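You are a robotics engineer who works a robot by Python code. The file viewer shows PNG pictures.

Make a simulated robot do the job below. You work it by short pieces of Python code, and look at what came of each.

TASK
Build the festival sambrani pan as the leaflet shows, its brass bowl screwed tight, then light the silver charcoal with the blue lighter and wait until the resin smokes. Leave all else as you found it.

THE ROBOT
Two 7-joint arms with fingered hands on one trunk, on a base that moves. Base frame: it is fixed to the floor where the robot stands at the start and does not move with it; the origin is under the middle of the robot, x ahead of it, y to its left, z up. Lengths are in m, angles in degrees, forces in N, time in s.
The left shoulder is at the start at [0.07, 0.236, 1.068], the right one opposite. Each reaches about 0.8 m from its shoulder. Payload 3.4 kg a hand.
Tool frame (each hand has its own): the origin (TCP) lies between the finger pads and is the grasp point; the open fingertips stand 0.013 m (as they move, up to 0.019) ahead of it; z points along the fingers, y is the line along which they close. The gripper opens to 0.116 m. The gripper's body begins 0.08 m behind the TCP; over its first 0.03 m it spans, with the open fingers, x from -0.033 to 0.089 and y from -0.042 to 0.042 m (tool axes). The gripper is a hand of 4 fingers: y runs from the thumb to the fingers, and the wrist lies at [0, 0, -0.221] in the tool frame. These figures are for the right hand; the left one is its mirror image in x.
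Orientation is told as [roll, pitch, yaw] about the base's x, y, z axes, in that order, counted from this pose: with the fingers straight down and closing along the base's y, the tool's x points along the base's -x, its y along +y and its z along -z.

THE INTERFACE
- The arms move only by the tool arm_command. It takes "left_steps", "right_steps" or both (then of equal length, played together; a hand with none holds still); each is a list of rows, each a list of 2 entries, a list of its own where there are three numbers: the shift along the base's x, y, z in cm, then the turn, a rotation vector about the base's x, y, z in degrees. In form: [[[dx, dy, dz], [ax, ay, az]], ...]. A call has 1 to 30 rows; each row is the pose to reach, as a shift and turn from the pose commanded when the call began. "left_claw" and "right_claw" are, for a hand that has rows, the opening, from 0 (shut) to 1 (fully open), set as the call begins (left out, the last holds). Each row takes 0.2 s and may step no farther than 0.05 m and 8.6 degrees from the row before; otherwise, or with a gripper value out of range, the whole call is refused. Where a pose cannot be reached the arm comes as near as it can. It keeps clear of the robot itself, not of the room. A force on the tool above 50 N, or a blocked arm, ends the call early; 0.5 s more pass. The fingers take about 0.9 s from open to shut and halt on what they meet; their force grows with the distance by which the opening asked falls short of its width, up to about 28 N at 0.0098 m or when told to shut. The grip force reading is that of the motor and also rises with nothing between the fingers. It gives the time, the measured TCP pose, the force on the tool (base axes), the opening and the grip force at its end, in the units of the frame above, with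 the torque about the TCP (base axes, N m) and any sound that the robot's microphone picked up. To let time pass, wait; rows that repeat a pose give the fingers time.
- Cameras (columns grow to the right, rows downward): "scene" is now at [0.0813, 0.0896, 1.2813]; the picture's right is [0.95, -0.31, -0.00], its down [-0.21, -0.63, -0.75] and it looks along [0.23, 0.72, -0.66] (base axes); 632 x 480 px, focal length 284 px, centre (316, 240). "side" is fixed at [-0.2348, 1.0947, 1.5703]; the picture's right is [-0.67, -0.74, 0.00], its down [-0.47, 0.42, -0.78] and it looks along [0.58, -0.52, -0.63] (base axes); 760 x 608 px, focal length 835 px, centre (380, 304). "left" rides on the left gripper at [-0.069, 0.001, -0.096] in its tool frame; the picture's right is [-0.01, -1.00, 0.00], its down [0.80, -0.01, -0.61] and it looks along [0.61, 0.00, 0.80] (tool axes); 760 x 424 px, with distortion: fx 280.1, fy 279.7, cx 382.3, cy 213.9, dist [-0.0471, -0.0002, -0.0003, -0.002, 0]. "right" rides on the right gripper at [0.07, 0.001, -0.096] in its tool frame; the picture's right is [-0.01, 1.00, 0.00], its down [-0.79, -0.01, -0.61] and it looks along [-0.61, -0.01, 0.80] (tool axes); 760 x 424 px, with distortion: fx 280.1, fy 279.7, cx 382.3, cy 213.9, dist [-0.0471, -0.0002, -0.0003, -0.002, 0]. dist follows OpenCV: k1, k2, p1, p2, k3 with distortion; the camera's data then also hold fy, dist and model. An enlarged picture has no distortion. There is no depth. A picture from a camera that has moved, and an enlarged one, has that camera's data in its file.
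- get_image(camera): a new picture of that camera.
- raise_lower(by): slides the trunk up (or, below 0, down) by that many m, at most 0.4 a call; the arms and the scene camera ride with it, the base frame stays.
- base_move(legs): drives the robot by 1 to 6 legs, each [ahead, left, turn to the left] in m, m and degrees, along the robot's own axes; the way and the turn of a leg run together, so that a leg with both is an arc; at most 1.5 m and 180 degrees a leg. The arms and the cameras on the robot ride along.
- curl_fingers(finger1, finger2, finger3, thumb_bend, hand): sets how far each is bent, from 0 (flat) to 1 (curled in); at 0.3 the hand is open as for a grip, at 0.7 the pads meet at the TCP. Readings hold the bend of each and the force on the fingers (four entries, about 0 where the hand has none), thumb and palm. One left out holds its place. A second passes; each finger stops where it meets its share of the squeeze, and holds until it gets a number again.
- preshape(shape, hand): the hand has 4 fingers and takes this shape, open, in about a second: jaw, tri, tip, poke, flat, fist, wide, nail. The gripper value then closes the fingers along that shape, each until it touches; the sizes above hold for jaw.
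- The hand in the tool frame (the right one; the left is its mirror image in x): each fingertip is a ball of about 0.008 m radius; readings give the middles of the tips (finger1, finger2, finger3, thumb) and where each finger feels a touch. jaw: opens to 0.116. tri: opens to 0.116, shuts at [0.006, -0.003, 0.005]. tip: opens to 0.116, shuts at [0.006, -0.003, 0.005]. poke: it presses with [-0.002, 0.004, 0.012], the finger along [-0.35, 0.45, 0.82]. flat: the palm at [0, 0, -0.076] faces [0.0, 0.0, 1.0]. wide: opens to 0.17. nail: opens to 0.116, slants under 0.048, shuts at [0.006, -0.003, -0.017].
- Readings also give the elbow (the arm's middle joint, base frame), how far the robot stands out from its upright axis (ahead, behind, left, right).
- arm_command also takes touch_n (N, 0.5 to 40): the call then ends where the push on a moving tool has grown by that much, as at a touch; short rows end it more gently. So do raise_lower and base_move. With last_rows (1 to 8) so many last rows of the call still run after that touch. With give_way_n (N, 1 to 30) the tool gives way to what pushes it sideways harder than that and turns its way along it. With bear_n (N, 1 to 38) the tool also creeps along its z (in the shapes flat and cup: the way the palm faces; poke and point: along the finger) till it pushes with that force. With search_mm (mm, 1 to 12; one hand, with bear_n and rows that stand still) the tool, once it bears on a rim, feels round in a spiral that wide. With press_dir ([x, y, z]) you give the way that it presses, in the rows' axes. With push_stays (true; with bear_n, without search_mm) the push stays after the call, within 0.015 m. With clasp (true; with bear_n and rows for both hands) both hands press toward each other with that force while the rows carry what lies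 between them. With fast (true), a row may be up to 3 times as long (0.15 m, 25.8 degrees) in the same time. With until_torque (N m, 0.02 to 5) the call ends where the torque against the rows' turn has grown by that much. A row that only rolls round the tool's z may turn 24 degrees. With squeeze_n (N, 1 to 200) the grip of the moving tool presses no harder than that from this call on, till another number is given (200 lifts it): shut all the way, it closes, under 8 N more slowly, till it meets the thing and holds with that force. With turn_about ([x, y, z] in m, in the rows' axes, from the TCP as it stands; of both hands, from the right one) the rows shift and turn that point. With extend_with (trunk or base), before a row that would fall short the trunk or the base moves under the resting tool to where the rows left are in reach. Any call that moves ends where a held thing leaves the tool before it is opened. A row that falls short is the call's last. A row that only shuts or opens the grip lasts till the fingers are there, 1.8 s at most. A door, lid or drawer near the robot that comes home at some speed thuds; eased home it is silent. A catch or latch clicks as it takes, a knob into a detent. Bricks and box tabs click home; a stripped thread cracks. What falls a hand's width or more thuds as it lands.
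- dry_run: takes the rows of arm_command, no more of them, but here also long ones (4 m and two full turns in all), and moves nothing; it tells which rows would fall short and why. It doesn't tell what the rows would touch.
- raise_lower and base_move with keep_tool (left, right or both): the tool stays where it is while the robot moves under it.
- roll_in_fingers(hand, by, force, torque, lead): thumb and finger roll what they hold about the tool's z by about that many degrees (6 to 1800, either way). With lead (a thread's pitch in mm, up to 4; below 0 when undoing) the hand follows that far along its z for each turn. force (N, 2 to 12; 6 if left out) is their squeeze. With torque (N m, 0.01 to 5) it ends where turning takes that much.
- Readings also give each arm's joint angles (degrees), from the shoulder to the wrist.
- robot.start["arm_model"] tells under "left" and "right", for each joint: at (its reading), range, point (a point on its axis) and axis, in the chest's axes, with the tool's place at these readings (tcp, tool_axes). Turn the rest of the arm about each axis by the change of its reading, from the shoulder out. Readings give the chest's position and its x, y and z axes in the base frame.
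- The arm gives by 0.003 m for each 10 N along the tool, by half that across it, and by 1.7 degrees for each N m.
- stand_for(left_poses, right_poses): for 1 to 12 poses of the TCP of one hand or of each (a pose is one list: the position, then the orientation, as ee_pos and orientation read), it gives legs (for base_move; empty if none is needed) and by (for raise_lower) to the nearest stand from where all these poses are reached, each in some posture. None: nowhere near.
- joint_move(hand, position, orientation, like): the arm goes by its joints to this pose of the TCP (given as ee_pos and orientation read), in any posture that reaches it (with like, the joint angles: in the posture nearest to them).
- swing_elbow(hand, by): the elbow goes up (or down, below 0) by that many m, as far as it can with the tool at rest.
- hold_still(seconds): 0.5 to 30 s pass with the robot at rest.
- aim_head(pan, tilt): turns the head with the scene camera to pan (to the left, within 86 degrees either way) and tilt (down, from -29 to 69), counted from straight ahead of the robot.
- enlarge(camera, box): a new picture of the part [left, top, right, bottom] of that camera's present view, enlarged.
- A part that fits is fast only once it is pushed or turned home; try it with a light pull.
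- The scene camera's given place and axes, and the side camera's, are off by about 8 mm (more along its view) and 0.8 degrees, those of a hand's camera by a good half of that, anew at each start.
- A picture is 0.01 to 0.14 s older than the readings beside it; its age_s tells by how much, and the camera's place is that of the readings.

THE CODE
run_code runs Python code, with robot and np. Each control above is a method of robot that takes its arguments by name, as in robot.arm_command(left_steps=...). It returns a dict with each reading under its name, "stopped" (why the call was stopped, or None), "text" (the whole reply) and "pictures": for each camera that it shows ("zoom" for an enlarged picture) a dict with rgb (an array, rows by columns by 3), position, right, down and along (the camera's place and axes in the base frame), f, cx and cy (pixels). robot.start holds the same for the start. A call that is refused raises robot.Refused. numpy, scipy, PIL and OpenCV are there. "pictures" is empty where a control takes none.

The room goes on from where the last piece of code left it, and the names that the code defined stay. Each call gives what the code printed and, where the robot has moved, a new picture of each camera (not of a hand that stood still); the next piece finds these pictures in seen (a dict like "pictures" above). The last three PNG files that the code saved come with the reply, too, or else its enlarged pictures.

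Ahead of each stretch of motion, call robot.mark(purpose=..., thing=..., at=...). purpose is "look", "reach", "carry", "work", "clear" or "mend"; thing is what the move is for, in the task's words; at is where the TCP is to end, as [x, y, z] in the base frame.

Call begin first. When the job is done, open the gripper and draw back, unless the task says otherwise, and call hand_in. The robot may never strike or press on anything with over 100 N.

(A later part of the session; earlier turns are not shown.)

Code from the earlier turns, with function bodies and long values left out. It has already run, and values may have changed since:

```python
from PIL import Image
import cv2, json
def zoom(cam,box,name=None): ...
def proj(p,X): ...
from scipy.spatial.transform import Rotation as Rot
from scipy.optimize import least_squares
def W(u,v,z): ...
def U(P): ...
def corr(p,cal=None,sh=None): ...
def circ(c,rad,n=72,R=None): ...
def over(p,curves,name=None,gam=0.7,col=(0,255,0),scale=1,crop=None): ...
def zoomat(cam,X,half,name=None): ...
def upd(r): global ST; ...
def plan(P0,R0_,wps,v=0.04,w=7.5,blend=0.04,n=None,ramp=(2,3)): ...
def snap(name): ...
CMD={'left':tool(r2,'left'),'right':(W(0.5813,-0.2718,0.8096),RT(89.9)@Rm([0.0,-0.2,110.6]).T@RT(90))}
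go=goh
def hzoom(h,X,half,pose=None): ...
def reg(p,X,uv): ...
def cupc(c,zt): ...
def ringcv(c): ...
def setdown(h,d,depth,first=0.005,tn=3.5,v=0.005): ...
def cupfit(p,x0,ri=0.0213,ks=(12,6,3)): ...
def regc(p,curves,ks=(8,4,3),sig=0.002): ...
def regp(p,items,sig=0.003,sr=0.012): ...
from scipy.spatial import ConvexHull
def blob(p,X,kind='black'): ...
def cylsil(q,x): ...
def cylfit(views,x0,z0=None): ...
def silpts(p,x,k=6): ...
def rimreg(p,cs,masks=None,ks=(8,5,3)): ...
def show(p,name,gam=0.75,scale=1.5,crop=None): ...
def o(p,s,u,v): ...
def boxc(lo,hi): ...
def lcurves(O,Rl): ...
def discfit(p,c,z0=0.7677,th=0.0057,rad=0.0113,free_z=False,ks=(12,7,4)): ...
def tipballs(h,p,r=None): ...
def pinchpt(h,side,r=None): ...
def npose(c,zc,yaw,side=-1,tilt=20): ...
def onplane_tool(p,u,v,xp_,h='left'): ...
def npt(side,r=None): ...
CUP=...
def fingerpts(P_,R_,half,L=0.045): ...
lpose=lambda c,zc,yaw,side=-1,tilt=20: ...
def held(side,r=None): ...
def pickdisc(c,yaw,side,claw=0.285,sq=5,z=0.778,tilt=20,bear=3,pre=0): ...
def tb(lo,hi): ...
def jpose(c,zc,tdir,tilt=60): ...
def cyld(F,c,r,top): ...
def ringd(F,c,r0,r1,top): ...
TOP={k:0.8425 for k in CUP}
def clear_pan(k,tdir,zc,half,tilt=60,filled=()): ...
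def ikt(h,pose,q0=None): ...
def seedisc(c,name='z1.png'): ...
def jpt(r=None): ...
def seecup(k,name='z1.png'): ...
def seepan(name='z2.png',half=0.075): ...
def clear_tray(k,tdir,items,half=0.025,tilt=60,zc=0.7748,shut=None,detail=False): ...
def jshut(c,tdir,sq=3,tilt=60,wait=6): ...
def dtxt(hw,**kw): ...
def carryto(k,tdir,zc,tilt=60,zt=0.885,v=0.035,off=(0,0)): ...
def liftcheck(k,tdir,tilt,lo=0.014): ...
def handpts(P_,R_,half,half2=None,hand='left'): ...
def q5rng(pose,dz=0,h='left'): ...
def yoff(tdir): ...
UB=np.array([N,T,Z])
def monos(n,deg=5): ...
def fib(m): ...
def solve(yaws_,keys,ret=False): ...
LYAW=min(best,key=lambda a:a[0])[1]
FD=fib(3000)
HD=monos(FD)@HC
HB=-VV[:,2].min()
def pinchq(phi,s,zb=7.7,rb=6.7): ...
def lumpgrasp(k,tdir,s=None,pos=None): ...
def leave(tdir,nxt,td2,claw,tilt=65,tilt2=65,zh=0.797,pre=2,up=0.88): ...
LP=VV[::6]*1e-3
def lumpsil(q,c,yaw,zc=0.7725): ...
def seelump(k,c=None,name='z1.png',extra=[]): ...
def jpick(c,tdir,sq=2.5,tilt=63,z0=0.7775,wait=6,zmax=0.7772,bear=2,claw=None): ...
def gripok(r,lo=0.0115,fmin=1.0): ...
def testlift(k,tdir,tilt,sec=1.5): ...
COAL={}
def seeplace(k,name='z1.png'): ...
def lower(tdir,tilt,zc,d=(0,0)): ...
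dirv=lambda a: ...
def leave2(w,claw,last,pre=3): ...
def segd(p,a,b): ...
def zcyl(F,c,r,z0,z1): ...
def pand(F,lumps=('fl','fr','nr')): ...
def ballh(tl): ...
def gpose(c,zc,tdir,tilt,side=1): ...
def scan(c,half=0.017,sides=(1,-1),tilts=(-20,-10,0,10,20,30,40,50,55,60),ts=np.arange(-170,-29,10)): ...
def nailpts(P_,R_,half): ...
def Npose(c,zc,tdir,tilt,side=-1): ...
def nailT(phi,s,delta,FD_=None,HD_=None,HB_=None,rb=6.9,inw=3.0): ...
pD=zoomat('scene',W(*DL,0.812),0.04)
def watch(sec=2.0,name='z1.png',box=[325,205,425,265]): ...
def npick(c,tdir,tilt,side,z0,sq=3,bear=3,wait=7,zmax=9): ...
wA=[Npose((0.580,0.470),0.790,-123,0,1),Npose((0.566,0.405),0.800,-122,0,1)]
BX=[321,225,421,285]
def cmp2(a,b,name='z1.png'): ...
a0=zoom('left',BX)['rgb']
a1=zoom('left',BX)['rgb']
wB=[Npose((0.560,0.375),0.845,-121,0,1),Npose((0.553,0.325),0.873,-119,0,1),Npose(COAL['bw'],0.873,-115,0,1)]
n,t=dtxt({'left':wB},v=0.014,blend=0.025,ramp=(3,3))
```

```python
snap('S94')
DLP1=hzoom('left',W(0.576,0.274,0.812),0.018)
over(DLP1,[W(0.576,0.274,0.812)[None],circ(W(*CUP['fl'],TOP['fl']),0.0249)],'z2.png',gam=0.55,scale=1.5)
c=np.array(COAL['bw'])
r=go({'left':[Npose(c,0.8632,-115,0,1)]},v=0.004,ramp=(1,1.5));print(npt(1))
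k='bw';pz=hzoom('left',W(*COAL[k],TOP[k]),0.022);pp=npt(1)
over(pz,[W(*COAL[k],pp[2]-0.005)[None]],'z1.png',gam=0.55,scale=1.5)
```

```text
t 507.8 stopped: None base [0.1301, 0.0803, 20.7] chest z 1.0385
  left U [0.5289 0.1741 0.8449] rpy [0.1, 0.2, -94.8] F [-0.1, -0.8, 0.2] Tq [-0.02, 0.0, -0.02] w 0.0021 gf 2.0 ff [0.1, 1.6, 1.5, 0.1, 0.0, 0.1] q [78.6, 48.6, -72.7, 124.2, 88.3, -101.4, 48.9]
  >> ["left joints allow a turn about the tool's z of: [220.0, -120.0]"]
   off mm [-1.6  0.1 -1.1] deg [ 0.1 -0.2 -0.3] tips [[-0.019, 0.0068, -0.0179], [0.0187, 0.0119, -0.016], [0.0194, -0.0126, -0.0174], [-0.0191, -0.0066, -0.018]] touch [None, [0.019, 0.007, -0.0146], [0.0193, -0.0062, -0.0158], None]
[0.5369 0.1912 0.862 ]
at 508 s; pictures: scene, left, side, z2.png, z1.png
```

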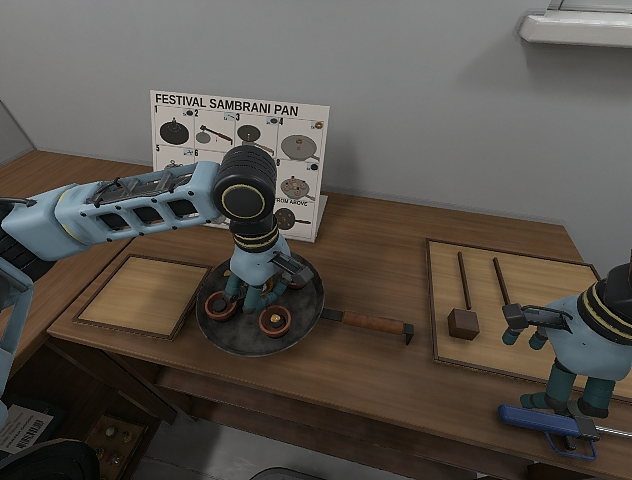

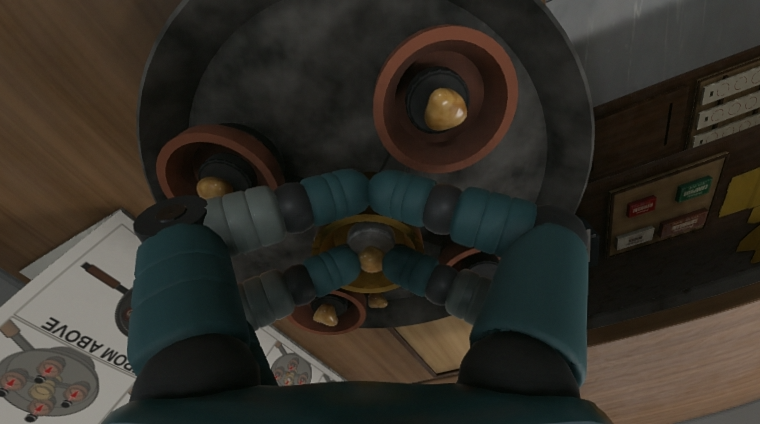

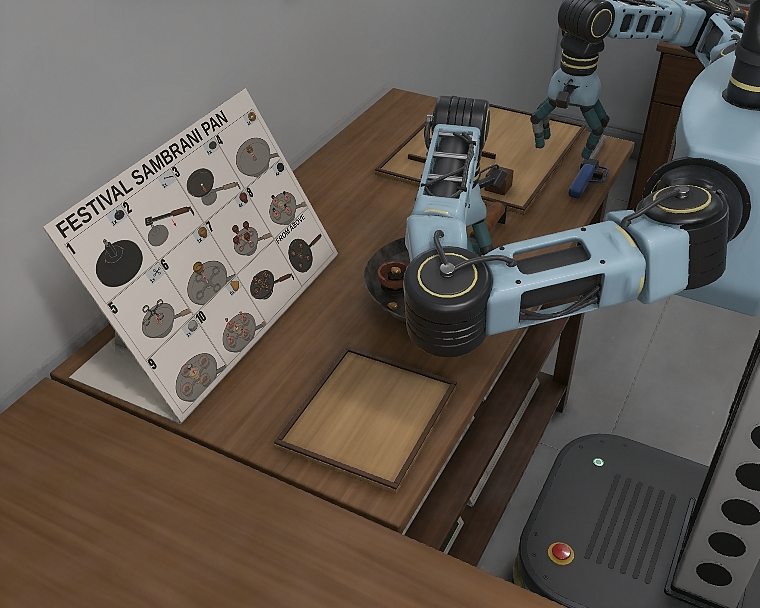

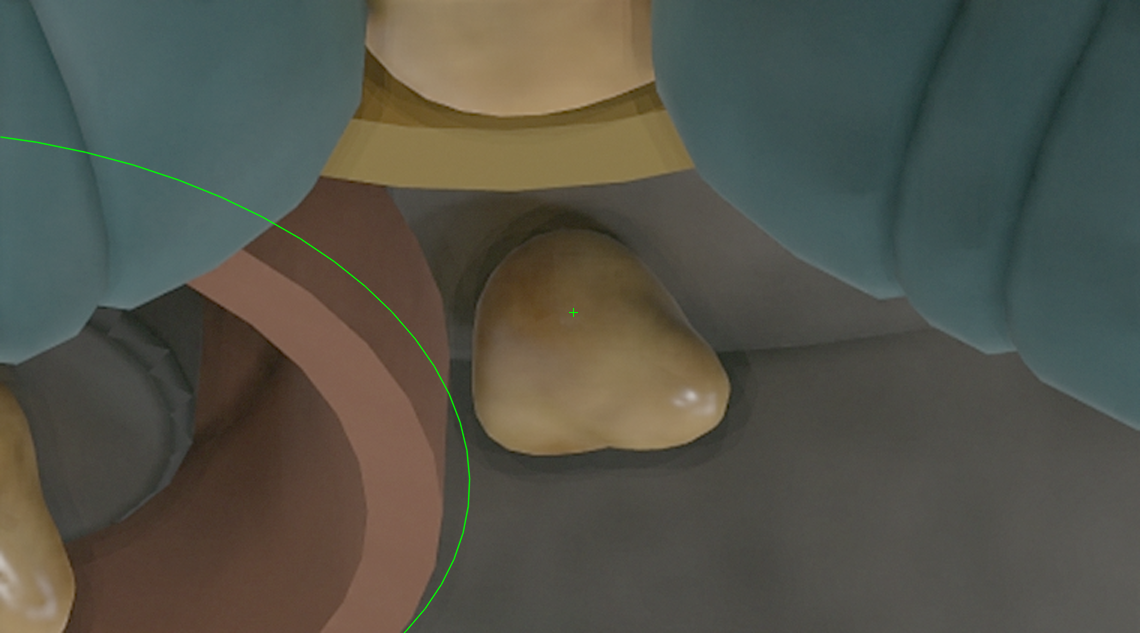

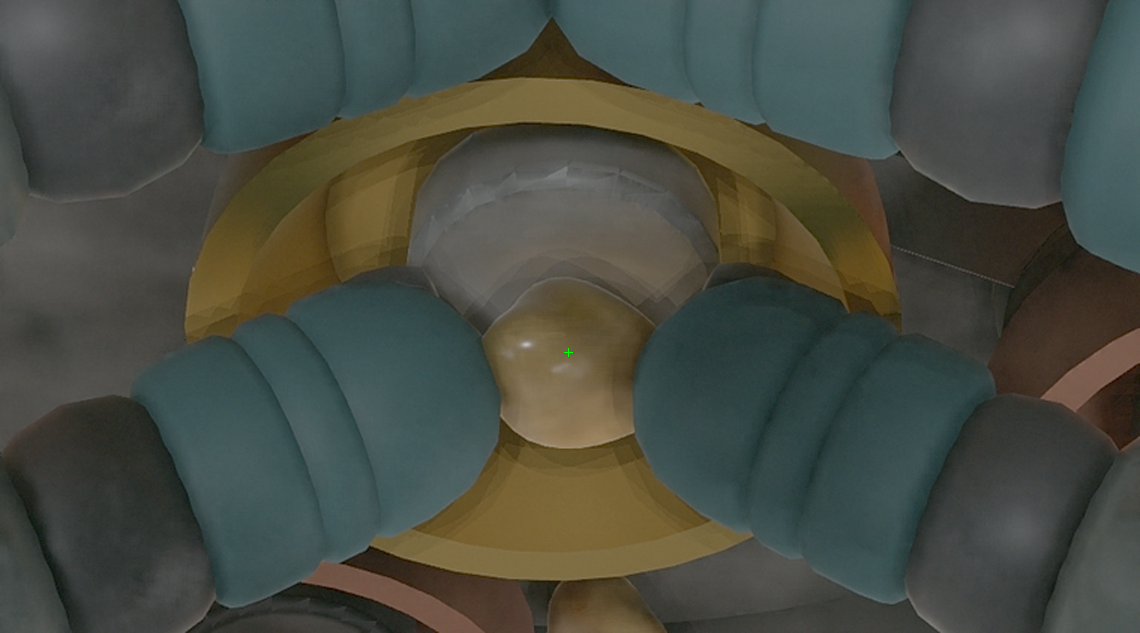

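```python
snap('S95')
DS=zoomat('side',W(0.576,0.274,0.812),0.05)
over(DS,[W(0.576,0.274,0.812)[None],circ(W(*CUP['fl'],TOP['fl']),0.0249)],'z1.png',gam=0.55,scale=1.5)
DC=zoomat('scene',W(0.576,0.274,0.812),0.05)
over(DC,[W(0.576,0.274,0.812)[None],circ(W(*CUP['fl'],TOP['fl']),0.0249)],'z2.png',gam=0.55,scale=1.5)
print(LP.shape,LP.min(0),LP.max(0),HB,FD.shape,HD.shape,LYAW,UB)
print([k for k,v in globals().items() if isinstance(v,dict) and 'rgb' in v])
```

```text
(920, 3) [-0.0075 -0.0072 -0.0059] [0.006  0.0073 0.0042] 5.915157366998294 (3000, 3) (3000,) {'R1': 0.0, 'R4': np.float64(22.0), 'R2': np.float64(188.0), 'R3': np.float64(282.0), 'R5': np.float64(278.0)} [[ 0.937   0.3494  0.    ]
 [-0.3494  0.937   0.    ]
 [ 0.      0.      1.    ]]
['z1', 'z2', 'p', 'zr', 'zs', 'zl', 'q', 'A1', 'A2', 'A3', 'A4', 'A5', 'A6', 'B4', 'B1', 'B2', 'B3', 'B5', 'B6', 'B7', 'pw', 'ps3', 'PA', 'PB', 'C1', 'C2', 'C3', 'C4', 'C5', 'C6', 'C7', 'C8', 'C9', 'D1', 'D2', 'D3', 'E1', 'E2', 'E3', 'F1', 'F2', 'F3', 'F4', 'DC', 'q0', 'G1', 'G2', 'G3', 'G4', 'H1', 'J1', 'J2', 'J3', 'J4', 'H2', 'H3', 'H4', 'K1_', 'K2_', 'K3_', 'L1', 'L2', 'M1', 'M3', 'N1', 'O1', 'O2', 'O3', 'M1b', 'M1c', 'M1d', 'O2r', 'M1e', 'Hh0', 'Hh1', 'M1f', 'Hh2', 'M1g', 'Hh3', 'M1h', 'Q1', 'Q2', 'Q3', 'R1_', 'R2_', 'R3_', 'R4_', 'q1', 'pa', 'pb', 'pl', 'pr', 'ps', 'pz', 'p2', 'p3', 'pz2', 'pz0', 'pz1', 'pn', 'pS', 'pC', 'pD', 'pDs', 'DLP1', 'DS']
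at 508 s; pictures: z1.png, z2.png
```

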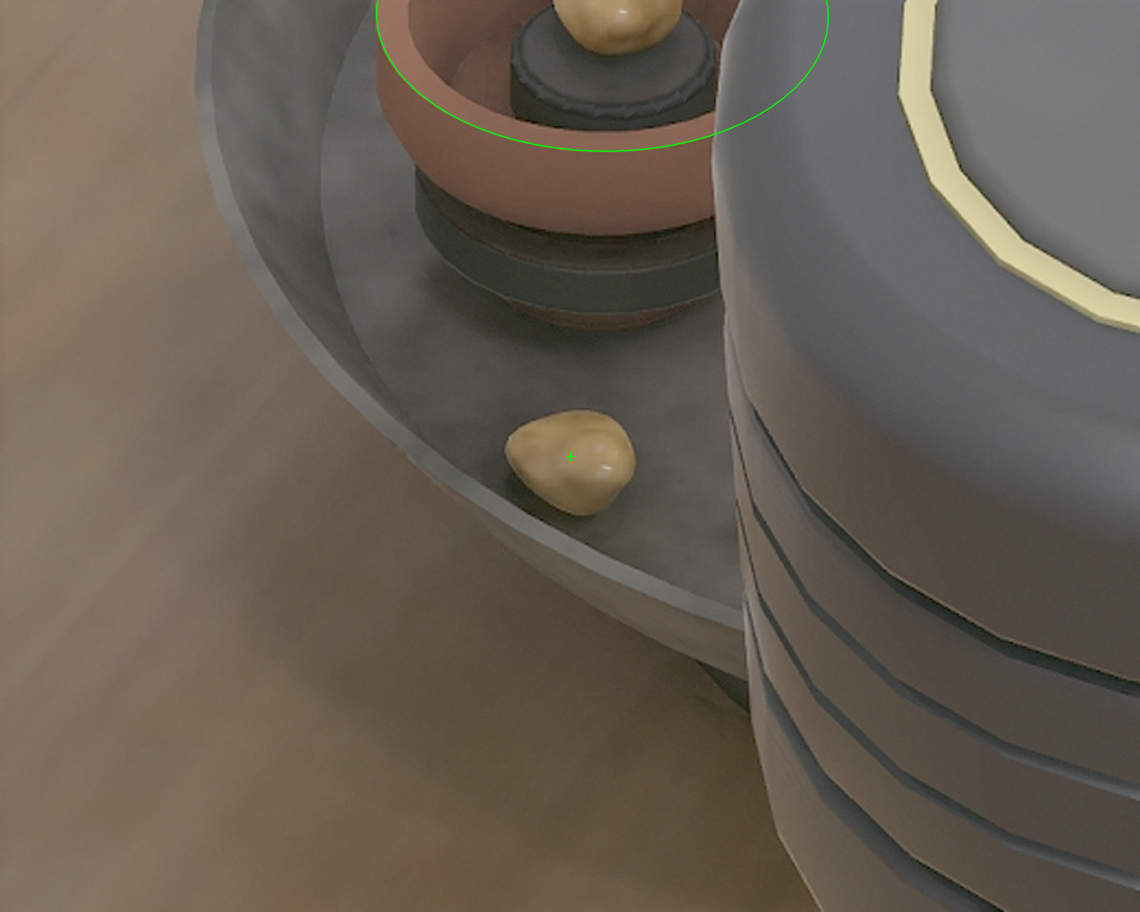

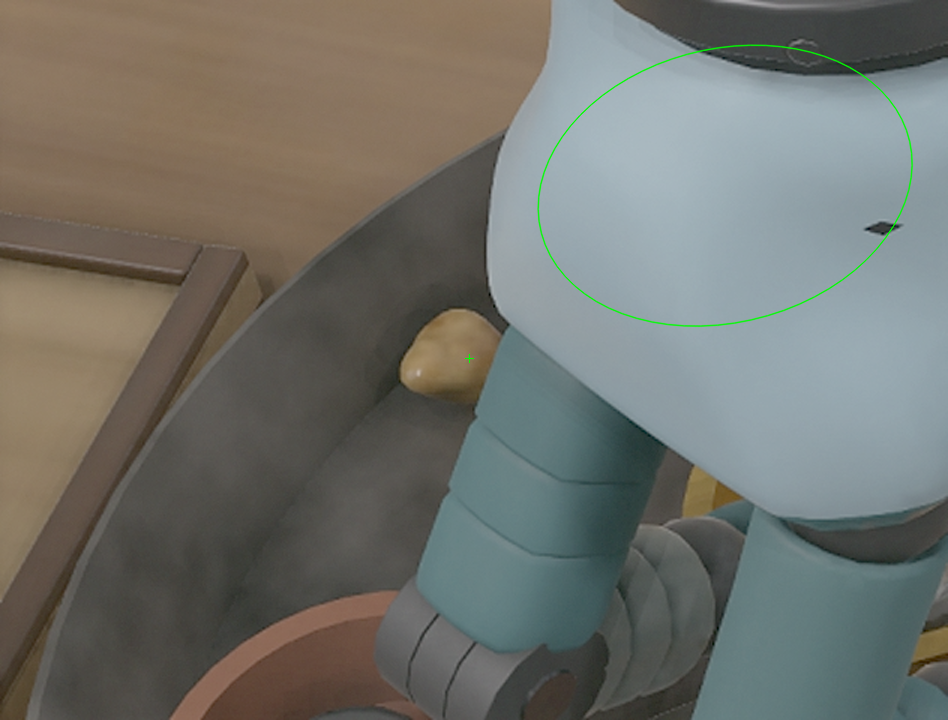

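```python
def outline(pz,X,n=72):
    q=corr(pz);s=q['f']/((X-q['position'])@q['along'])*1e-3;c0=proj(q,X)[0]
    f=cv2.GaussianBlur((255*(pz['rgb']/255.)**0.7).astype(np.float32),(0,0),1.0);ft=f[...,0]-0.8*f[...,2]
    for it in range(3):
        A=np.linspace(0,2*np.pi,n,endpoint=False);rr=np.linspace(2.5*s,11*s,90)
        G=np.gradient(cv2.remap(ft,(c0[0]+np.cos(A)[:,None]*rr).astype(np.float32),(c0[1]+np.sin(A)[:,None]*rr).astype(np.float32),cv2.INTER_LINEAR),axis=1);G=-np.sqrt(np.maximum(-G,0));G=np.vstack([G,G,G])
        C=G[0].copy();B=[];pen=0.012*(np.arange(90)[:,None]-np.arange(90))**2
        for g in G[1:]: m=C[None,:]+pen;B.append(m.argmin(1));C=m.min(1)+g
        j=C.argmin();path=[j]
        for b in B[::-1]: j=b[j];path.append(j)
        pts=c0+np.c_[np.cos(A),np.sin(A)]*rr[np.array(path[::-1][n:2*n])][:,None];c0=pts.mean(0)
    return pts,q,s
Xd=W(0.576,0.275,0.812)
VW=[DLP1,DS,pD];OL=[outline(p_,Xd) for p_ in VW]
def sheet(VW,OL,sils=None,name='z1.png'):
    ims=[]
    for i,(p_,(pts,q,s)) in enumerate(zip(VW,OL)):
        c=pts.mean(0);k=30/s;M=np.array([[k,0,200-k*c[0]],[0,k,300-k*c[1]]])*np.array([[1],[1]]);M[0,2]=300-k*c[0]
        im=cv2.warpAffine((255*(p_['rgb']/255.)**0.6).astype(np.uint8),M,(600,600),flags=cv2.INTER_CUBIC)
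        for x in pts@M[:,:2].T+M[:,2]: cv2.circle(im,tuple(int(a) for a in x),2,(0,255,0),-1)
        if sils is not None: cv2.polylines(im,[np.round((sils[i]@M[:,:2].T+M[:,2])*16).astype(np.int32)],True,(255,0,0),1,cv2.LINE_AA,4)
        ims.append(im)
    Image.fromarray(np.hstack(ims)).save(name)
sheet(VW,OL);print([round(o[2],1) for o in OL],[np.round(U(o[1]['position']),3) for o in OL])
```

```text
[np.float64(11.4), np.float64(6.1), np.float64(6.1)] [array([0.498, 0.112, 0.952]), array([0.162, 1.101, 1.568]), array([0.28 , 0.042, 1.249])]
at 508 s; pictures: z1.png
```

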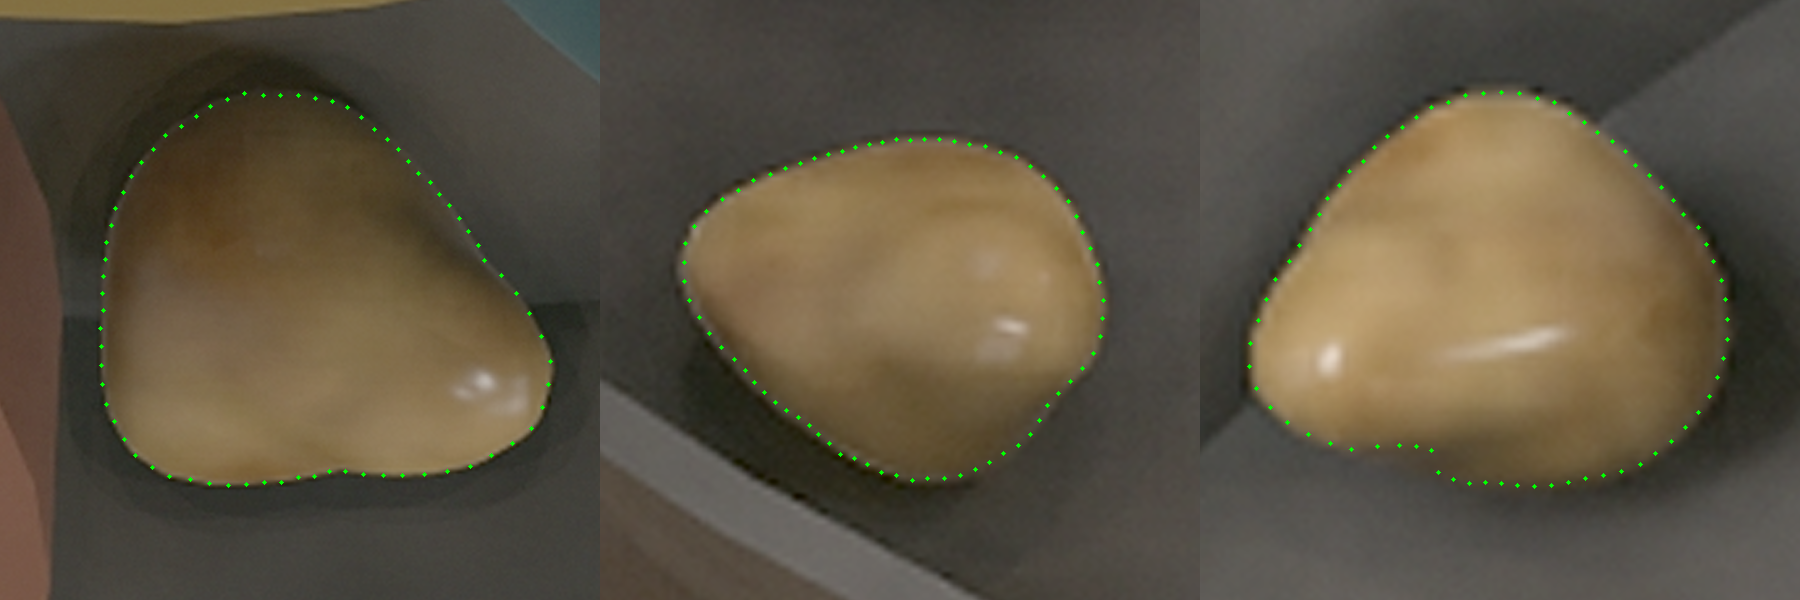

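```python
An=np.linspace(0,2*np.pi,36,endpoint=False);D2=np.c_[np.cos(An),np.sin(An)]
Pj=np.eye(36)-D2@np.linalg.pinv(D2)
def viewdirs(o):
    pts,q,s=o;J=np.array([(proj(q,Xd+1e-3*UB[i])[0]-proj(q,Xd)[0]) for i in range(3)])  # px per mm of table axes
    d3=D2@J.T;nn=np.linalg.norm(d3,axis=1);return d3/nn[:,None],((pts-proj(q,Xd)[0])@D2.T).max(0)/nn
VD=[viewdirs(o) for o in OL];LPm=LP*1e3
def res(Rm):
    out=[]
    for d3,h in VD:
        e=(LPm@(d3@Rm).T).max(0)-h;A_=d3;e=e-A_@np.linalg.lstsq(A_,e,rcond=1e-3)[0];out.append(e)
    return np.concatenate(out)
rs=Rot.random(6000,random_state=1).as_matrix();cs=np.array([np.std(res(R_)) for R_ in rs]);best=[]
for i in np.argsort(cs)[:30]:
    so=least_squares(lambda x:(lambda e:e-e.mean())(res(Rot.from_rotvec(x).as_matrix()@rs[i])),[0.001,0.001,0.001],diff_step=None,x_scale=0.1,method='lm');R_=Rot.from_rotvec(so.x).as_matrix()@rs[i]
    if not any(Rot.from_matrix(R_@b[1].T).magnitude()<0.2 for b in best): best.append((np.std(res(R_)),R_))
best.sort(key=lambda b:b[0])
for e,R_ in best[:6]:
    Q=LPm@R_.T;print(round(e,3),round(res(R_).mean(),2),'model up in table',np.round(R_[:,2],2),'down in model',np.round(-R_[2],2),'z range',np.round([Q[:,2].min(),Q[:,2].max()],1))
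```

```text
0.161 -0.18 model up in table [ 0.   -0.01  1.  ] down in model [ 0.  0. -1.] z range [-5.9  4.2]
0.276 -0.1 model up in table [ 0.3   0.13 -0.95] down in model [ 0.32 -0.05  0.95] z range [-4.7  5.3]
0.281 -0.25 model up in table [-0.42  0.23 -0.88] down in model [-0.06  0.48  0.88] z range [-4.4  6.2]
0.351 -0.24 model up in table [ 0.37 -0.47  0.8 ] down in model [-0.42 -0.42 -0.8 ] z range [-5.7  4.6]
at 508 s; pictures: none, as the robot has not moved
```

```python
Rd=best[0][1];yawd=np.degrees(np.arctan2(Rd[1,0],Rd[0,0]));print('yaw',yawd)
for (pts,q,s),nm in zip(OL,['hand','side','scene']):
    def f(x):
        hh=ConvexHull(lumpsil(q,x[:2]*1e-3,yawd,0.8129));return (pts@hh.equations[:,:2].T+hh.equations[:,2]).max(1)/s
    so=least_squares(f,[576,275],diff_step=1e-4);print(nm,np.round(so.x,1),np.round(np.std(so.fun),2),'r',np.linalg.norm(so.x*1e-3-CUP['bw']).round(4))
print('phi: best wedge over lateral offset s')
for phi in range(0,180,10):
    row=[(pinchq(phi,s_,zb=9.8,rb=6.7),s_) for s_ in np.arange(-4,4.1,1)]
    print(phi,'tdir',round((phi+yawd-90+180)%180-180),[int(round(r_[0][0])) for r_ in row],np.round(min(row)[0],1))
```

```text
yaw -144.03528380226615
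hand [576.7 277.6] 0.25 r 0.0922
side [574.9 274.3] 0.13 r 0.0884
scene [575.2 275.4] 0.25 r 0.0896
phi: best wedge over lateral offset s
0 tdir -54 [43, 40, 37, 34, 31, 28, 27, 29, 31] [26.5 24.  25.6 24.9]
10 tdir -44 [39, 37, 34, 32, 30, 28, 27, 30, 33] [27.4 25.9 26.5 24.7]
20 tdir -34 [34, 32, 31, 29, 28, 27, 29, 32, 36] [27.2 27.  26.6 24.5]
30 tdir -24 [31, 30, 29, 29, 30, 31, 33, 36, 40] [29.  27.  25.9 24.2]
40 tdir -14 [37, 36, 34, 34, 34, 35, 37, 40, 43] [33.8 29.5 25.2 24.3]
50 tdir -4 [43, 40, 39, 38, 38, 39, 40, 42, 44] [38.1 33.6 24.7 24.7]
60 tdir -174 [46, 44, 42, 41, 41, 41, 41, 42, 44] [40.8 35.4 23.6 25. ]
70 tdir -164 [49, 47, 44, 43, 42, 41, 41, 41, 42] [41.1 35.3 23.5 24.7]
80 tdir -154 [50, 48, 45, 44, 42, 41, 40, 39, 39] [38.9 32.1 23.4 23.7]
90 tdir -144 [50, 48, 45, 43, 41, 39, 38, 37, 36] [35.9 30.1 21.5 24. ]
100 tdir -134 [49, 47, 45, 42, 40, 38, 36, 34, 34] [34.1 28.  19.  24.5]
110 tdir -124 [46, 44, 42, 40, 38, 36, 34, 33, 33] [32.7 26.9 14.5 25.7]
120 tdir -114 [42, 40, 38, 37, 36, 34, 33, 31, 30] [30.  24.3 12.8 25.7]
130 tdir -104 [39, 36, 34, 33, 32, 31, 30, 30, 30] [29.7 23.2 10.5 26.2]
140 tdir -94 [37, 34, 32, 30, 28, 28, 28, 29, 32] [27.7 23.5 14.2 26.6]
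150 tdir -84 [36, 32, 30, 27, 26, 26, 28, 32, 38] [26.  23.1 17.5 26.1]
160 tdir -74 [35, 31, 28, 26, 25, 28, 33, 39, 44] [25.4 23.5 19.2 25.9]
170 tdir -64 [33, 29, 26, 26, 29, 33, 37, 41, 45] [26.  24.5 21.5 25.4]
at 508 s; pictures: none, as the robot has not moved
```

```python
DL=np.array([0.5755,0.2752]);LYAW['D']=yawd
def dclear(c,tdir,tilt,half,z=None,roll=0):
    zb=0.807+0.0098*np.cos(np.radians(tilt))+0.0039*np.sin(np.radians(abs(tilt))) if z is None else z
    F=nailpts(*Npose(c,zb,tdir,tilt,-1),half);D=pand(F);return {k:round(v*1e3,1) for k,v in D.items() if v<0.008}
def lumpgap(c,tdir,half,yaw,cl):
    d=np.array([np.cos(np.radians(tdir+90)),np.sin(np.radians(tdir+90))]);Q=(LP@Rot.from_euler('z',yaw,degrees=True).as_matrix().T)[:,:2]+cl
    return [round((np.linalg.norm(Q-(c+sg*half*d),axis=1).min()-0.008)*1e3,1) for sg in (1,-1)]
for tdir in (-98,-102,-106,-110,-114,-118):
    d=dirv(tdir+90)[:2] if len(dirv(0))>=2 else None;d=np.array([np.cos(np.radians(tdir+90)),np.sin(np.radians(tdir+90))]);e=np.array([-d[1],d[0]])
    for s_ in (-2,0,2):
        c=DL+e*s_*1e-3-d*0.0015
        print(tdir,s_,dclear(c,tdir,10,0.0175),lumpgap(c,tdir,0.0175,yawd,DL),np.round(pinchq(tdir+90-yawd,s_,9.8)[0],1))
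```

```text
-98 -2 {'fl': np.float64(3.4), 'wall': np.float64(-1.1)} [np.float64(1.2), np.float64(4.2)] 32.6
-98 0 {'fl': np.float64(5.3), 'wall': np.float64(-2.3)} [np.float64(0.9), np.float64(3.9)] 29.6
-98 2 {'fl': np.float64(7.1), 'wall': np.float64(-3.4)} [np.float64(0.9), np.float64(3.8)] 28.8
-102 -2 {'fl': np.float64(1.5), 'wall': np.float64(0.1)} [np.float64(1.2), np.float64(4.0)] 33.8
-102 0 {'fl': np.float64(3.4), 'wall': np.float64(-0.9)} [np.float64(1.0), np.float64(3.7)] 31.0
-102 2 {'fl': np.float64(5.3), 'wall': np.float64(-2.3)} [np.float64(1.0), np.float64(3.6)] 29.9
-106 -2 {'fl': np.float64(-0.4), 'wall': np.float64(1.6)} [np.float64(1.2), np.float64(3.9)] 35.1
-106 0 {'fl': np.float64(1.5), 'wall': np.float64(0.3)} [np.float64(1.1), np.float64(3.6)] 32.7
-106 2 {'fl': np.float64(3.3), 'wall': np.float64(-0.9)} [np.float64(1.1), np.float64(3.6)] 31.0
-110 -2 {'fl': np.float64(-2.2), 'wall': np.float64(3.2)} [np.float64(1.2), np.float64(3.8)] 36.7
-110 0 {'fl': np.float64(-0.5), 'wall': np.float64(1.8)} [np.float64(1.1), np.float64(3.5)] 34.3
-110 2 {'fl': np.float64(1.4), 'wall': np.float64(0.5)} [np.float64(1.1), np.float64(3.6)] 31.9
-114 -2 {'fl': np.float64(-4.5), 'wall': np.float64(3.5)} [np.float64(1.2), np.float64(3.6)] 38.5
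-114 0 {'fl': np.float64(-2.6), 'wall': np.float64(2.2)} [np.float64(1.1), np.float64(3.5)] 35.8
-114 2 {'fl': np.float64(-0.6), 'wall': np.float64(0.6)} [np.float64(1.2), np.float64(3.6)] 32.7
-118 -2 {'fl': np.float64(-6.6), 'wall': np.float64(1.8)} [np.float64(1.2), np.float64(3.6)] 40.2
-118 0 {'fl': np.float64(-4.8), 'wall': np.float64(0.5)} [np.float64(1.1), np.float64(3.4)] 37.0
-118 2 {'fl': np.float64(-2.9), 'wall': np.float64(-0.7)} [np.float64(1.2), np.float64(3.6)] 33.3
at 508 s; pictures: none, as the robot has not moved
```

```python
for z in (0.8605,0.8612,0.862):
    print(z,[round(ringd(nailpts(*Npose((0.5375,0.1915),z,-115,0,1),hf),CUP['bw'],0.0213,0.025,TOP['bw'])*1e3,1) for hf in (0.012,0.0155,0.0175)])
for tilt in (0,5,10,15,20):
  for tdir in (-104,-108):
    d=np.array([np.cos(np.radians(tdir+90)),np.sin(np.radians(tdir+90))]);e=np.array([-d[1],d[0]])
    for hf,o in ((0.0175,0.0015),(0.0165,0.001)):
        c=DL+e*0.0005-d*o
        print(tilt,tdir,hf,[{k:float(v) for k,v in dclear(c,tdir,tilt,hf,z).items()} for z in (None,0.825,0.835)],np.array(lumpgap(c,tdir,hf,yawd,DL)))
```

```text
0.8605 [np.float64(1.9), np.float64(0.1), np.float64(-0.7)]
0.8612 [np.float64(2.5), np.float64(0.7), np.float64(-0.0)]
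0.862 [np.float64(3.2), np.float64(1.4), np.float64(0.8)]
0 -104 0.0175 [{'fl': 1.4, 'wall': 0.1}, {'fl': 0.3, 'wall': 4.7}, {'fl': 0.3}] [1.  3.6]
0 -104 0.0165 [{'fl': 1.4, 'wall': 0.2}, {'fl': 0.3, 'wall': 4.9}, {'fl': 0.3}] [0.5 2.1]
0 -108 0.0175 [{'fl': -0.7, 'wall': 1.0}, {'fl': -1.6, 'wall': 5.6}, {'fl': -1.5}] [1.1 3.5]
0 -108 0.0165 [{'fl': -0.7, 'wall': 1.1}, {'fl': -1.6, 'wall': 5.7}, {'fl': -1.5}] [0.6 2. ]
5 -104 0.0175 [{'fl': 2.1, 'wall': -0.1}, {'fl': 0.9, 'wall': 4.7}, {'fl': 0.9}] [1.  3.6]
5 -104 0.0165 [{'fl': 2.1, 'wall': -0.1}, {'fl': 0.9, 'wall': 4.9}, {'fl': 0.9}] [0.5 2.1]
5 -108 0.0175 [{'fl': 0.2, 'wall': 1.1}, {'fl': -0.9, 'wall': 5.6}, {'fl': -0.9}] [1.1 3.5]
5 -108 0.0165 [{'fl': 0.2, 'wall': 1.2}, {'fl': -0.9, 'wall': 5.7}, {'fl': -0.9}] [0.6 2. ]
10 -104 0.0175 [{'fl': 2.9, 'wall': -0.6}, {'fl': 1.4, 'wall': 4.4}, {'fl': 1.3}] [1.  3.6]
10 -104 0.0165 [{'fl': 2.8, 'wall': -0.6}, {'fl': 1.4, 'wall': 4.5}, {'fl': 1.4}] [0.5 2.1]
10 -108 0.0175 [{'fl': 1.0, 'wall': 0.7}, {'fl': -0.3, 'wall': 5.6}, {'fl': -0.3}] [1.1 3.5]
10 -108 0.0165 [{'fl': 0.9, 'wall': 0.8}, {'fl': -0.2, 'wall': 5.7}, {'fl': -0.3}] [0.6 2. ]
15 -104 0.0175 [{'fl': 3.7, 'wall': -1.2}, {'fl': 1.9, 'wall': 4.0}, {'fl': 1.6, 'wall': 6.7}] [1.  3.6]
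15 -104 0.0165 [{'fl': 3.7, 'wall': -1.2}, {'fl': 1.9, 'wall': 4.0}, {'fl': 1.7, 'wall': 6.7}] [0.5 2.1]
15 -108 0.0175 [{'fl': 1.8, 'wall': -0.0}, {'fl': 0.2, 'wall': 5.1}, {'fl': 0.2, 'wall': 7.9}] [1.1 3.5]
15 -108 0.0165 [{'fl': 1.7, 'wall': 0.0}, {'fl': 0.2, 'wall': 5.2}, {'fl': 0.2, 'wall': 7.8}] [0.6 2. ]
20 -104 0.0175 [{'fl': 4.5, 'wall': -1.9}, {'fl': 2.2, 'wall': 3.4}, {'fl': 1.8, 'wall': 5.6}] [1.  3.6]
20 -104 0.0165 [{'fl': 4.4, 'wall': -1.9}, {'fl': 2.3, 'wall': 3.5}, {'fl': 1.9, 'wall': 5.6}] [0.5 2.1]
20 -108 0.0175 [{'fl': 2.6, 'wall': -0.8}, {'fl': 0.7, 'wall': 4.6}, {'fl': 0.5, 'wall': 6.8}] [1.1 3.5]
20 -108 0.0165 [{'fl': 2.6, 'wall': -0.8}, {'fl': 0.7, 'wall': 4.7}, {'fl': 0.6, 'wall': 6.6}] [0.6 2. ]
at 508 s; pictures: none, as the robot has not moved
```

```python
cb=np.array(COAL['bw'])+np.array([0.0007,0.0003])
r=go({'left':[Npose(cb,0.8618,-115,0,1)]},v=0.003,ramp=(1,1),show=False);print(npt(1),r['left_ft_force'],r['left_finger forces'])
td=-106;d_=np.array([np.cos(np.radians(td+90)),np.sin(np.radians(td+90))]);e_=np.array([-d_[1],d_[0]])
cD=DL+e_*0.0005-d_*0.0015
w=[Npose(cb,0.884,-115,0,1),Npose((0.556,0.245),0.888,-109,7,-1),Npose(cD+e_*0.005,0.872,td,10,-1),Npose(cD+e_*0.004,0.838,td,10,-1)]
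print(dtxt({'left':w+[Npose(cD,0.817,td,10,-1)]},blend=0.015,v=0.03))
P_,R_=plan(*CMD['left'],w,blend=0.015,v=0.006)
print([ (round(U(p)[2],3),round(min(min(pand(nailpts(p,R,0.0175)).values()),zcyl(nailpts(p,R,0.0175),COAL['bw'],0.007,0.85,0.86).min())*1e3,1)) for p,R in zip(P_,R_)])
```

```text
[0.5372 0.1914 0.8608] [-0.6, -0.1, 1.2] [0.1, 2.3, 2.5, 0.0, 0.0, 0.0]
(9, 'every row is in reach')
[(np.float64(0.847), np.float64(1.3)), (np.float64(0.852), np.float64(5.8)), (np.float64(0.858), np.float64(10.4)), (np.float64(0.864), np.float64(14.5)), (np.float64(0.867), np.float64(17.2)), (np.float64(0.867), np.float64(18.7)), (np.float64(0.867), np.float64(20.8)), (np.float64(0.867), np.float64(18.6)), (np.float64(0.867), np.float64(17.6)), (np.float64(0.868), np.float64(17.6)), (np.float64(0.868), np.float64(18.1)), (np.float64(0.868), np.float64(19.3)), (np.float64(0.868), np.float64(21.6)), (np.float64(0.868), np.float64(23.8)), (np.float64(0.868), np.float64(24.5)), (np.float64(0.868), np.float64(26.0)), (np.float64(0.868), np.float64(28.6)), (np.float64(0.868), np.float64(30.3)), (np.float64(0.867), np.float64(28.8)), (np.float64(0.866), np.float64(27.5)), (np.float64(0.864), np.float64(26.4)), (np.float64(0.862), np.float64(24.9)), (np.float64(0.86), np.float64(24.0)), (np.float64(0.857), np.float64(24.3)), (np.float64(0.854), np.float64(23.4)), (np.float64(0.85), np.float64(20.3)), (np.float64(0.845), np.float64(16.4)), (np.float64(0.839), np.float64(12.3)), (np.float64(0.833), np.float64(9.1)), (np.float64(0.827), np.float64(6.3)), (np.float64(0.822), np.float64(5.0)), (np.float64(0.819), np.float64(4.6)), (np.float64(0.818), np.float64(4.5))]
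at 508 s; pictures: scene, side
```

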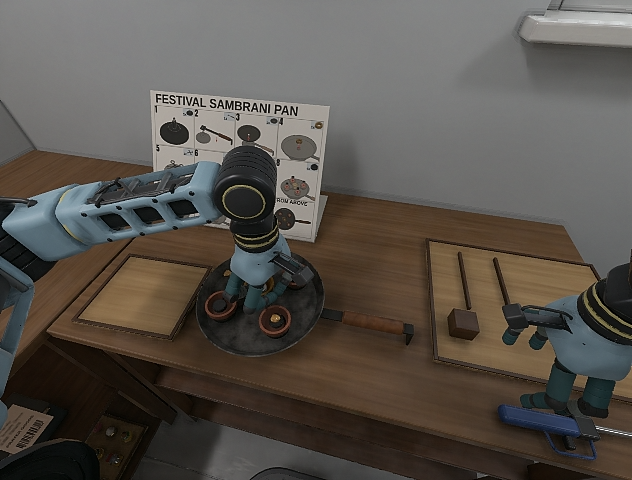

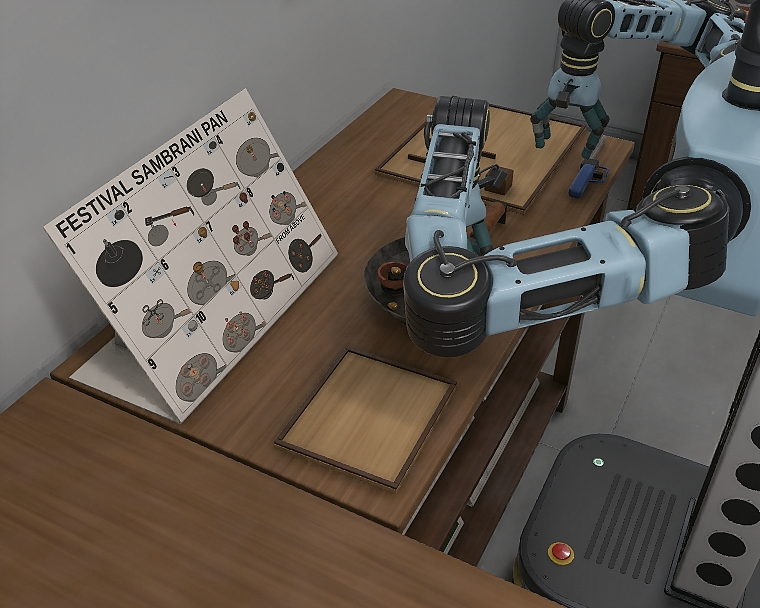

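```python
THING='resin lump that fell into the dish'
robot.mark(purpose='mend',thing=THING,at=[float(a) for a in Npose(cD,0.8175,td,10,-1)[0]])
r=go({'left':w},pre=2,opt=dict(left_claw=0.165),blend=0.015,v=0.026,ramp=(2,3));print(npt(-1))
snap('S96')
def seeD(c,name='z1.png',half=0.03,yaw=None):
    X=W(c[0],c[1],0.8129);pz=hzoom('left',X,half);pts,q,s=outline(pz,X)
    def f(x):
        hh=ConvexHull(lumpsil(q,x[:2]*1e-3,x[2],0.8129));return np.append((pts@hh.equations[:,:2].T+hh.equations[:,2]).max(1)/s*3,(x[2]-(LYAW['D'] if yaw is None else yaw))/20)
    so=least_squares(f,[c[0]*1e3,c[1]*1e3,LYAW['D'] if yaw is None else yaw],loss='soft_l1',diff_step=[1e-4,1e-4,1e-2]);x=so.x;print('lump',np.round(x,1),'rms',round(np.sqrt(np.mean(so.fun**2))/3,2))
    im=over(pz,tipballs('left',pz)+[circ(W(*CUP[k],TOP[k]),0.0249) for k in ('fl','nl')]+[circ(W(*CUP['bw'],0.807),0.097),circ(W(*CUP['bw'],0.823),0.108)],gam=0.55)
    cv2.polylines(im,[np.round(lumpsil(q,x[:2]*1e-3,x[2],0.8129)*16).astype(np.int32)],True,(255,0,0),1,cv2.LINE_AA,4);Image.fromarray(im).resize((1140,636),Image.BICUBIC).save(name);return x,pz
x,pz=seeD(DL);ps=seepan()
```

```text
t 511.8 stopped: None base [0.1301, 0.0803, 20.7] chest z 1.0385
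  left U [0.5789 0.2966 0.8151] rpy [0.1, -9.8, -85.6] F [-0.2, 0.6, -0.6] Tq [0.0, 0.02, -0.02] w 0.0192 gf 0.1 ff [0.1, 0.1, 0.0, 0.0, 0.0, 0.1] q [69.5, 68.2, -67.1, 111.4, 93.1, -91.7, 25.7]
  >> ["left joints allow a turn about the tool's z of: [190.0, -140.0]"]
   off mm [-0.7  1.6 -2.7] deg [ 0.2 -0.1 -0. ] tips [[-0.0193, 0.0169, -0.0179], [0.0188, 0.0187, -0.0172], [0.0192, -0.0172, -0.0171], [-0.0182, -0.0174, -0.0167]] touch None
[0.5745 0.2814 0.8351]
lump [ 575.9  274.5 -143.2] rms 0.36
at 512 s; pictures: scene, left, side, z1.png, z2.png
```

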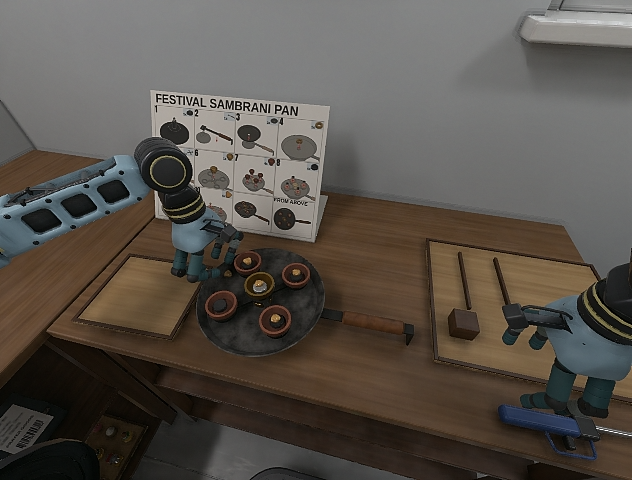

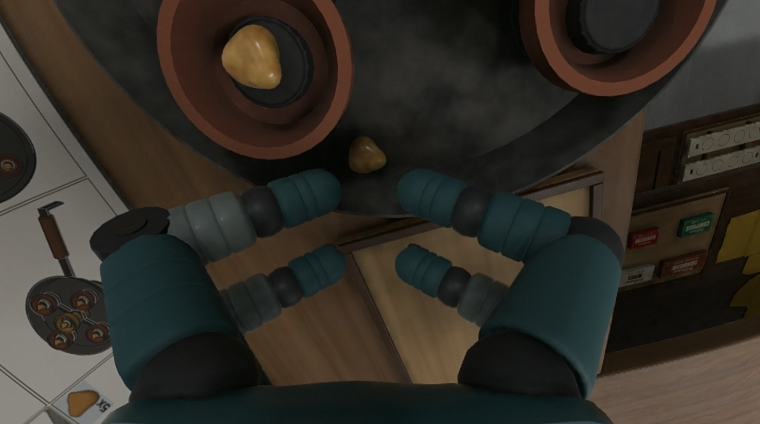

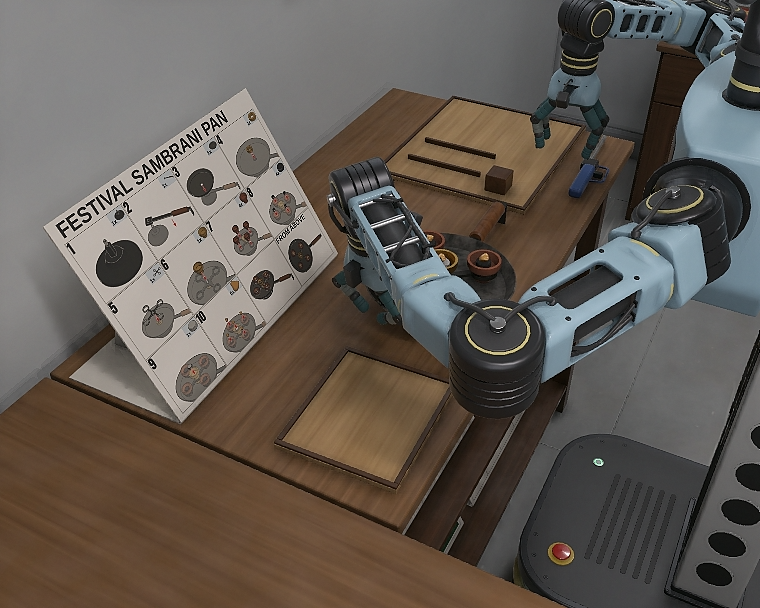

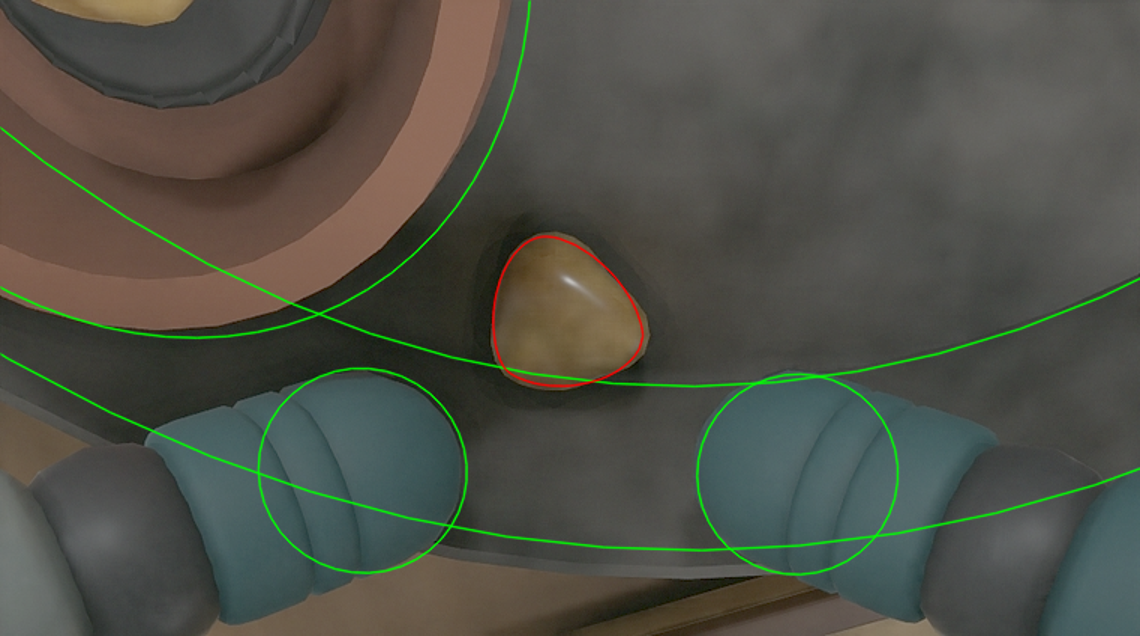

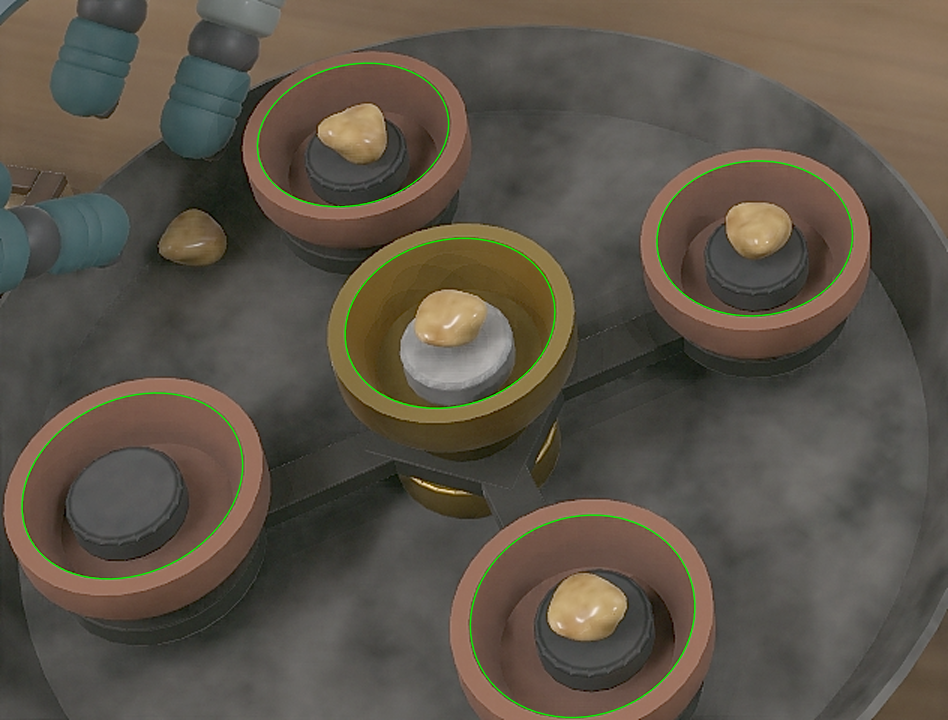

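```python
DL=np.array([0.5759,0.2747]);cD=DL+e_*0.0005-d_*0.0012
r=go({'left':[Npose(cD+e_*0.0015,0.827,td,10,-1),Npose(cD,0.8195,td,10,-1)]},v=0.006,blend=0.003,ramp=(1,2));print(npt(-1))
if abs(r['left_ft_force'][2])<2.5 and max(r['left_finger forces'])<1.5:
    r=upd(robot.arm_command(left_steps=[[[0,0,0],[0,0,0]]]*4,bear_n=2.5,press_dir=[0,0,-1]));z1=npt(-1)[2];print('press at',npt(-1),r['left_ft_force'],r['left_finger forces'],r.get('left_touch'),r['left_fingertips'])
    CMD['left']=Npose(cD,z1,td,10,-1)
snap('S97');x,pz=seeD(DL,half=0.022)
```

```text
t 513.4 stopped: None base [0.1301, 0.0802, 20.7] chest z 1.0384
  left U [0.5781 0.2905 0.7992] rpy [0.6, -9.8, -85.9] F [-2.0, -2.4, 6.5] Tq [0.03, -0.23, -0.14] w 0.0193 gf 0.0 ff [6.5, 0.0, 0.1, 0.0, 0.1, 0.0] q [67.6, 67.9, -68.0, 111.8, 91.2, -89.1, 25.9]
  >> ["left joints allow a turn about the tool's z of: [190.0, -140.0]"]
   off mm [-1.1 -0.1 -0.1] deg [ 0.  -0.6 -0.2] tips [[-0.0191, 0.0177, -0.0201], [0.0188, 0.0187, -0.0172], [0.0192, -0.0172, -0.0171], [-0.0182, -0.0174, -0.0167]] touch [[-0.0125, 0.0336, -0.024], None, None, None]
[0.5735 0.2754 0.8192]
lump [ 576.2  275.4 -143.4] rms 0.25
at 513 s; pictures: scene, left, side, z1.png
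```

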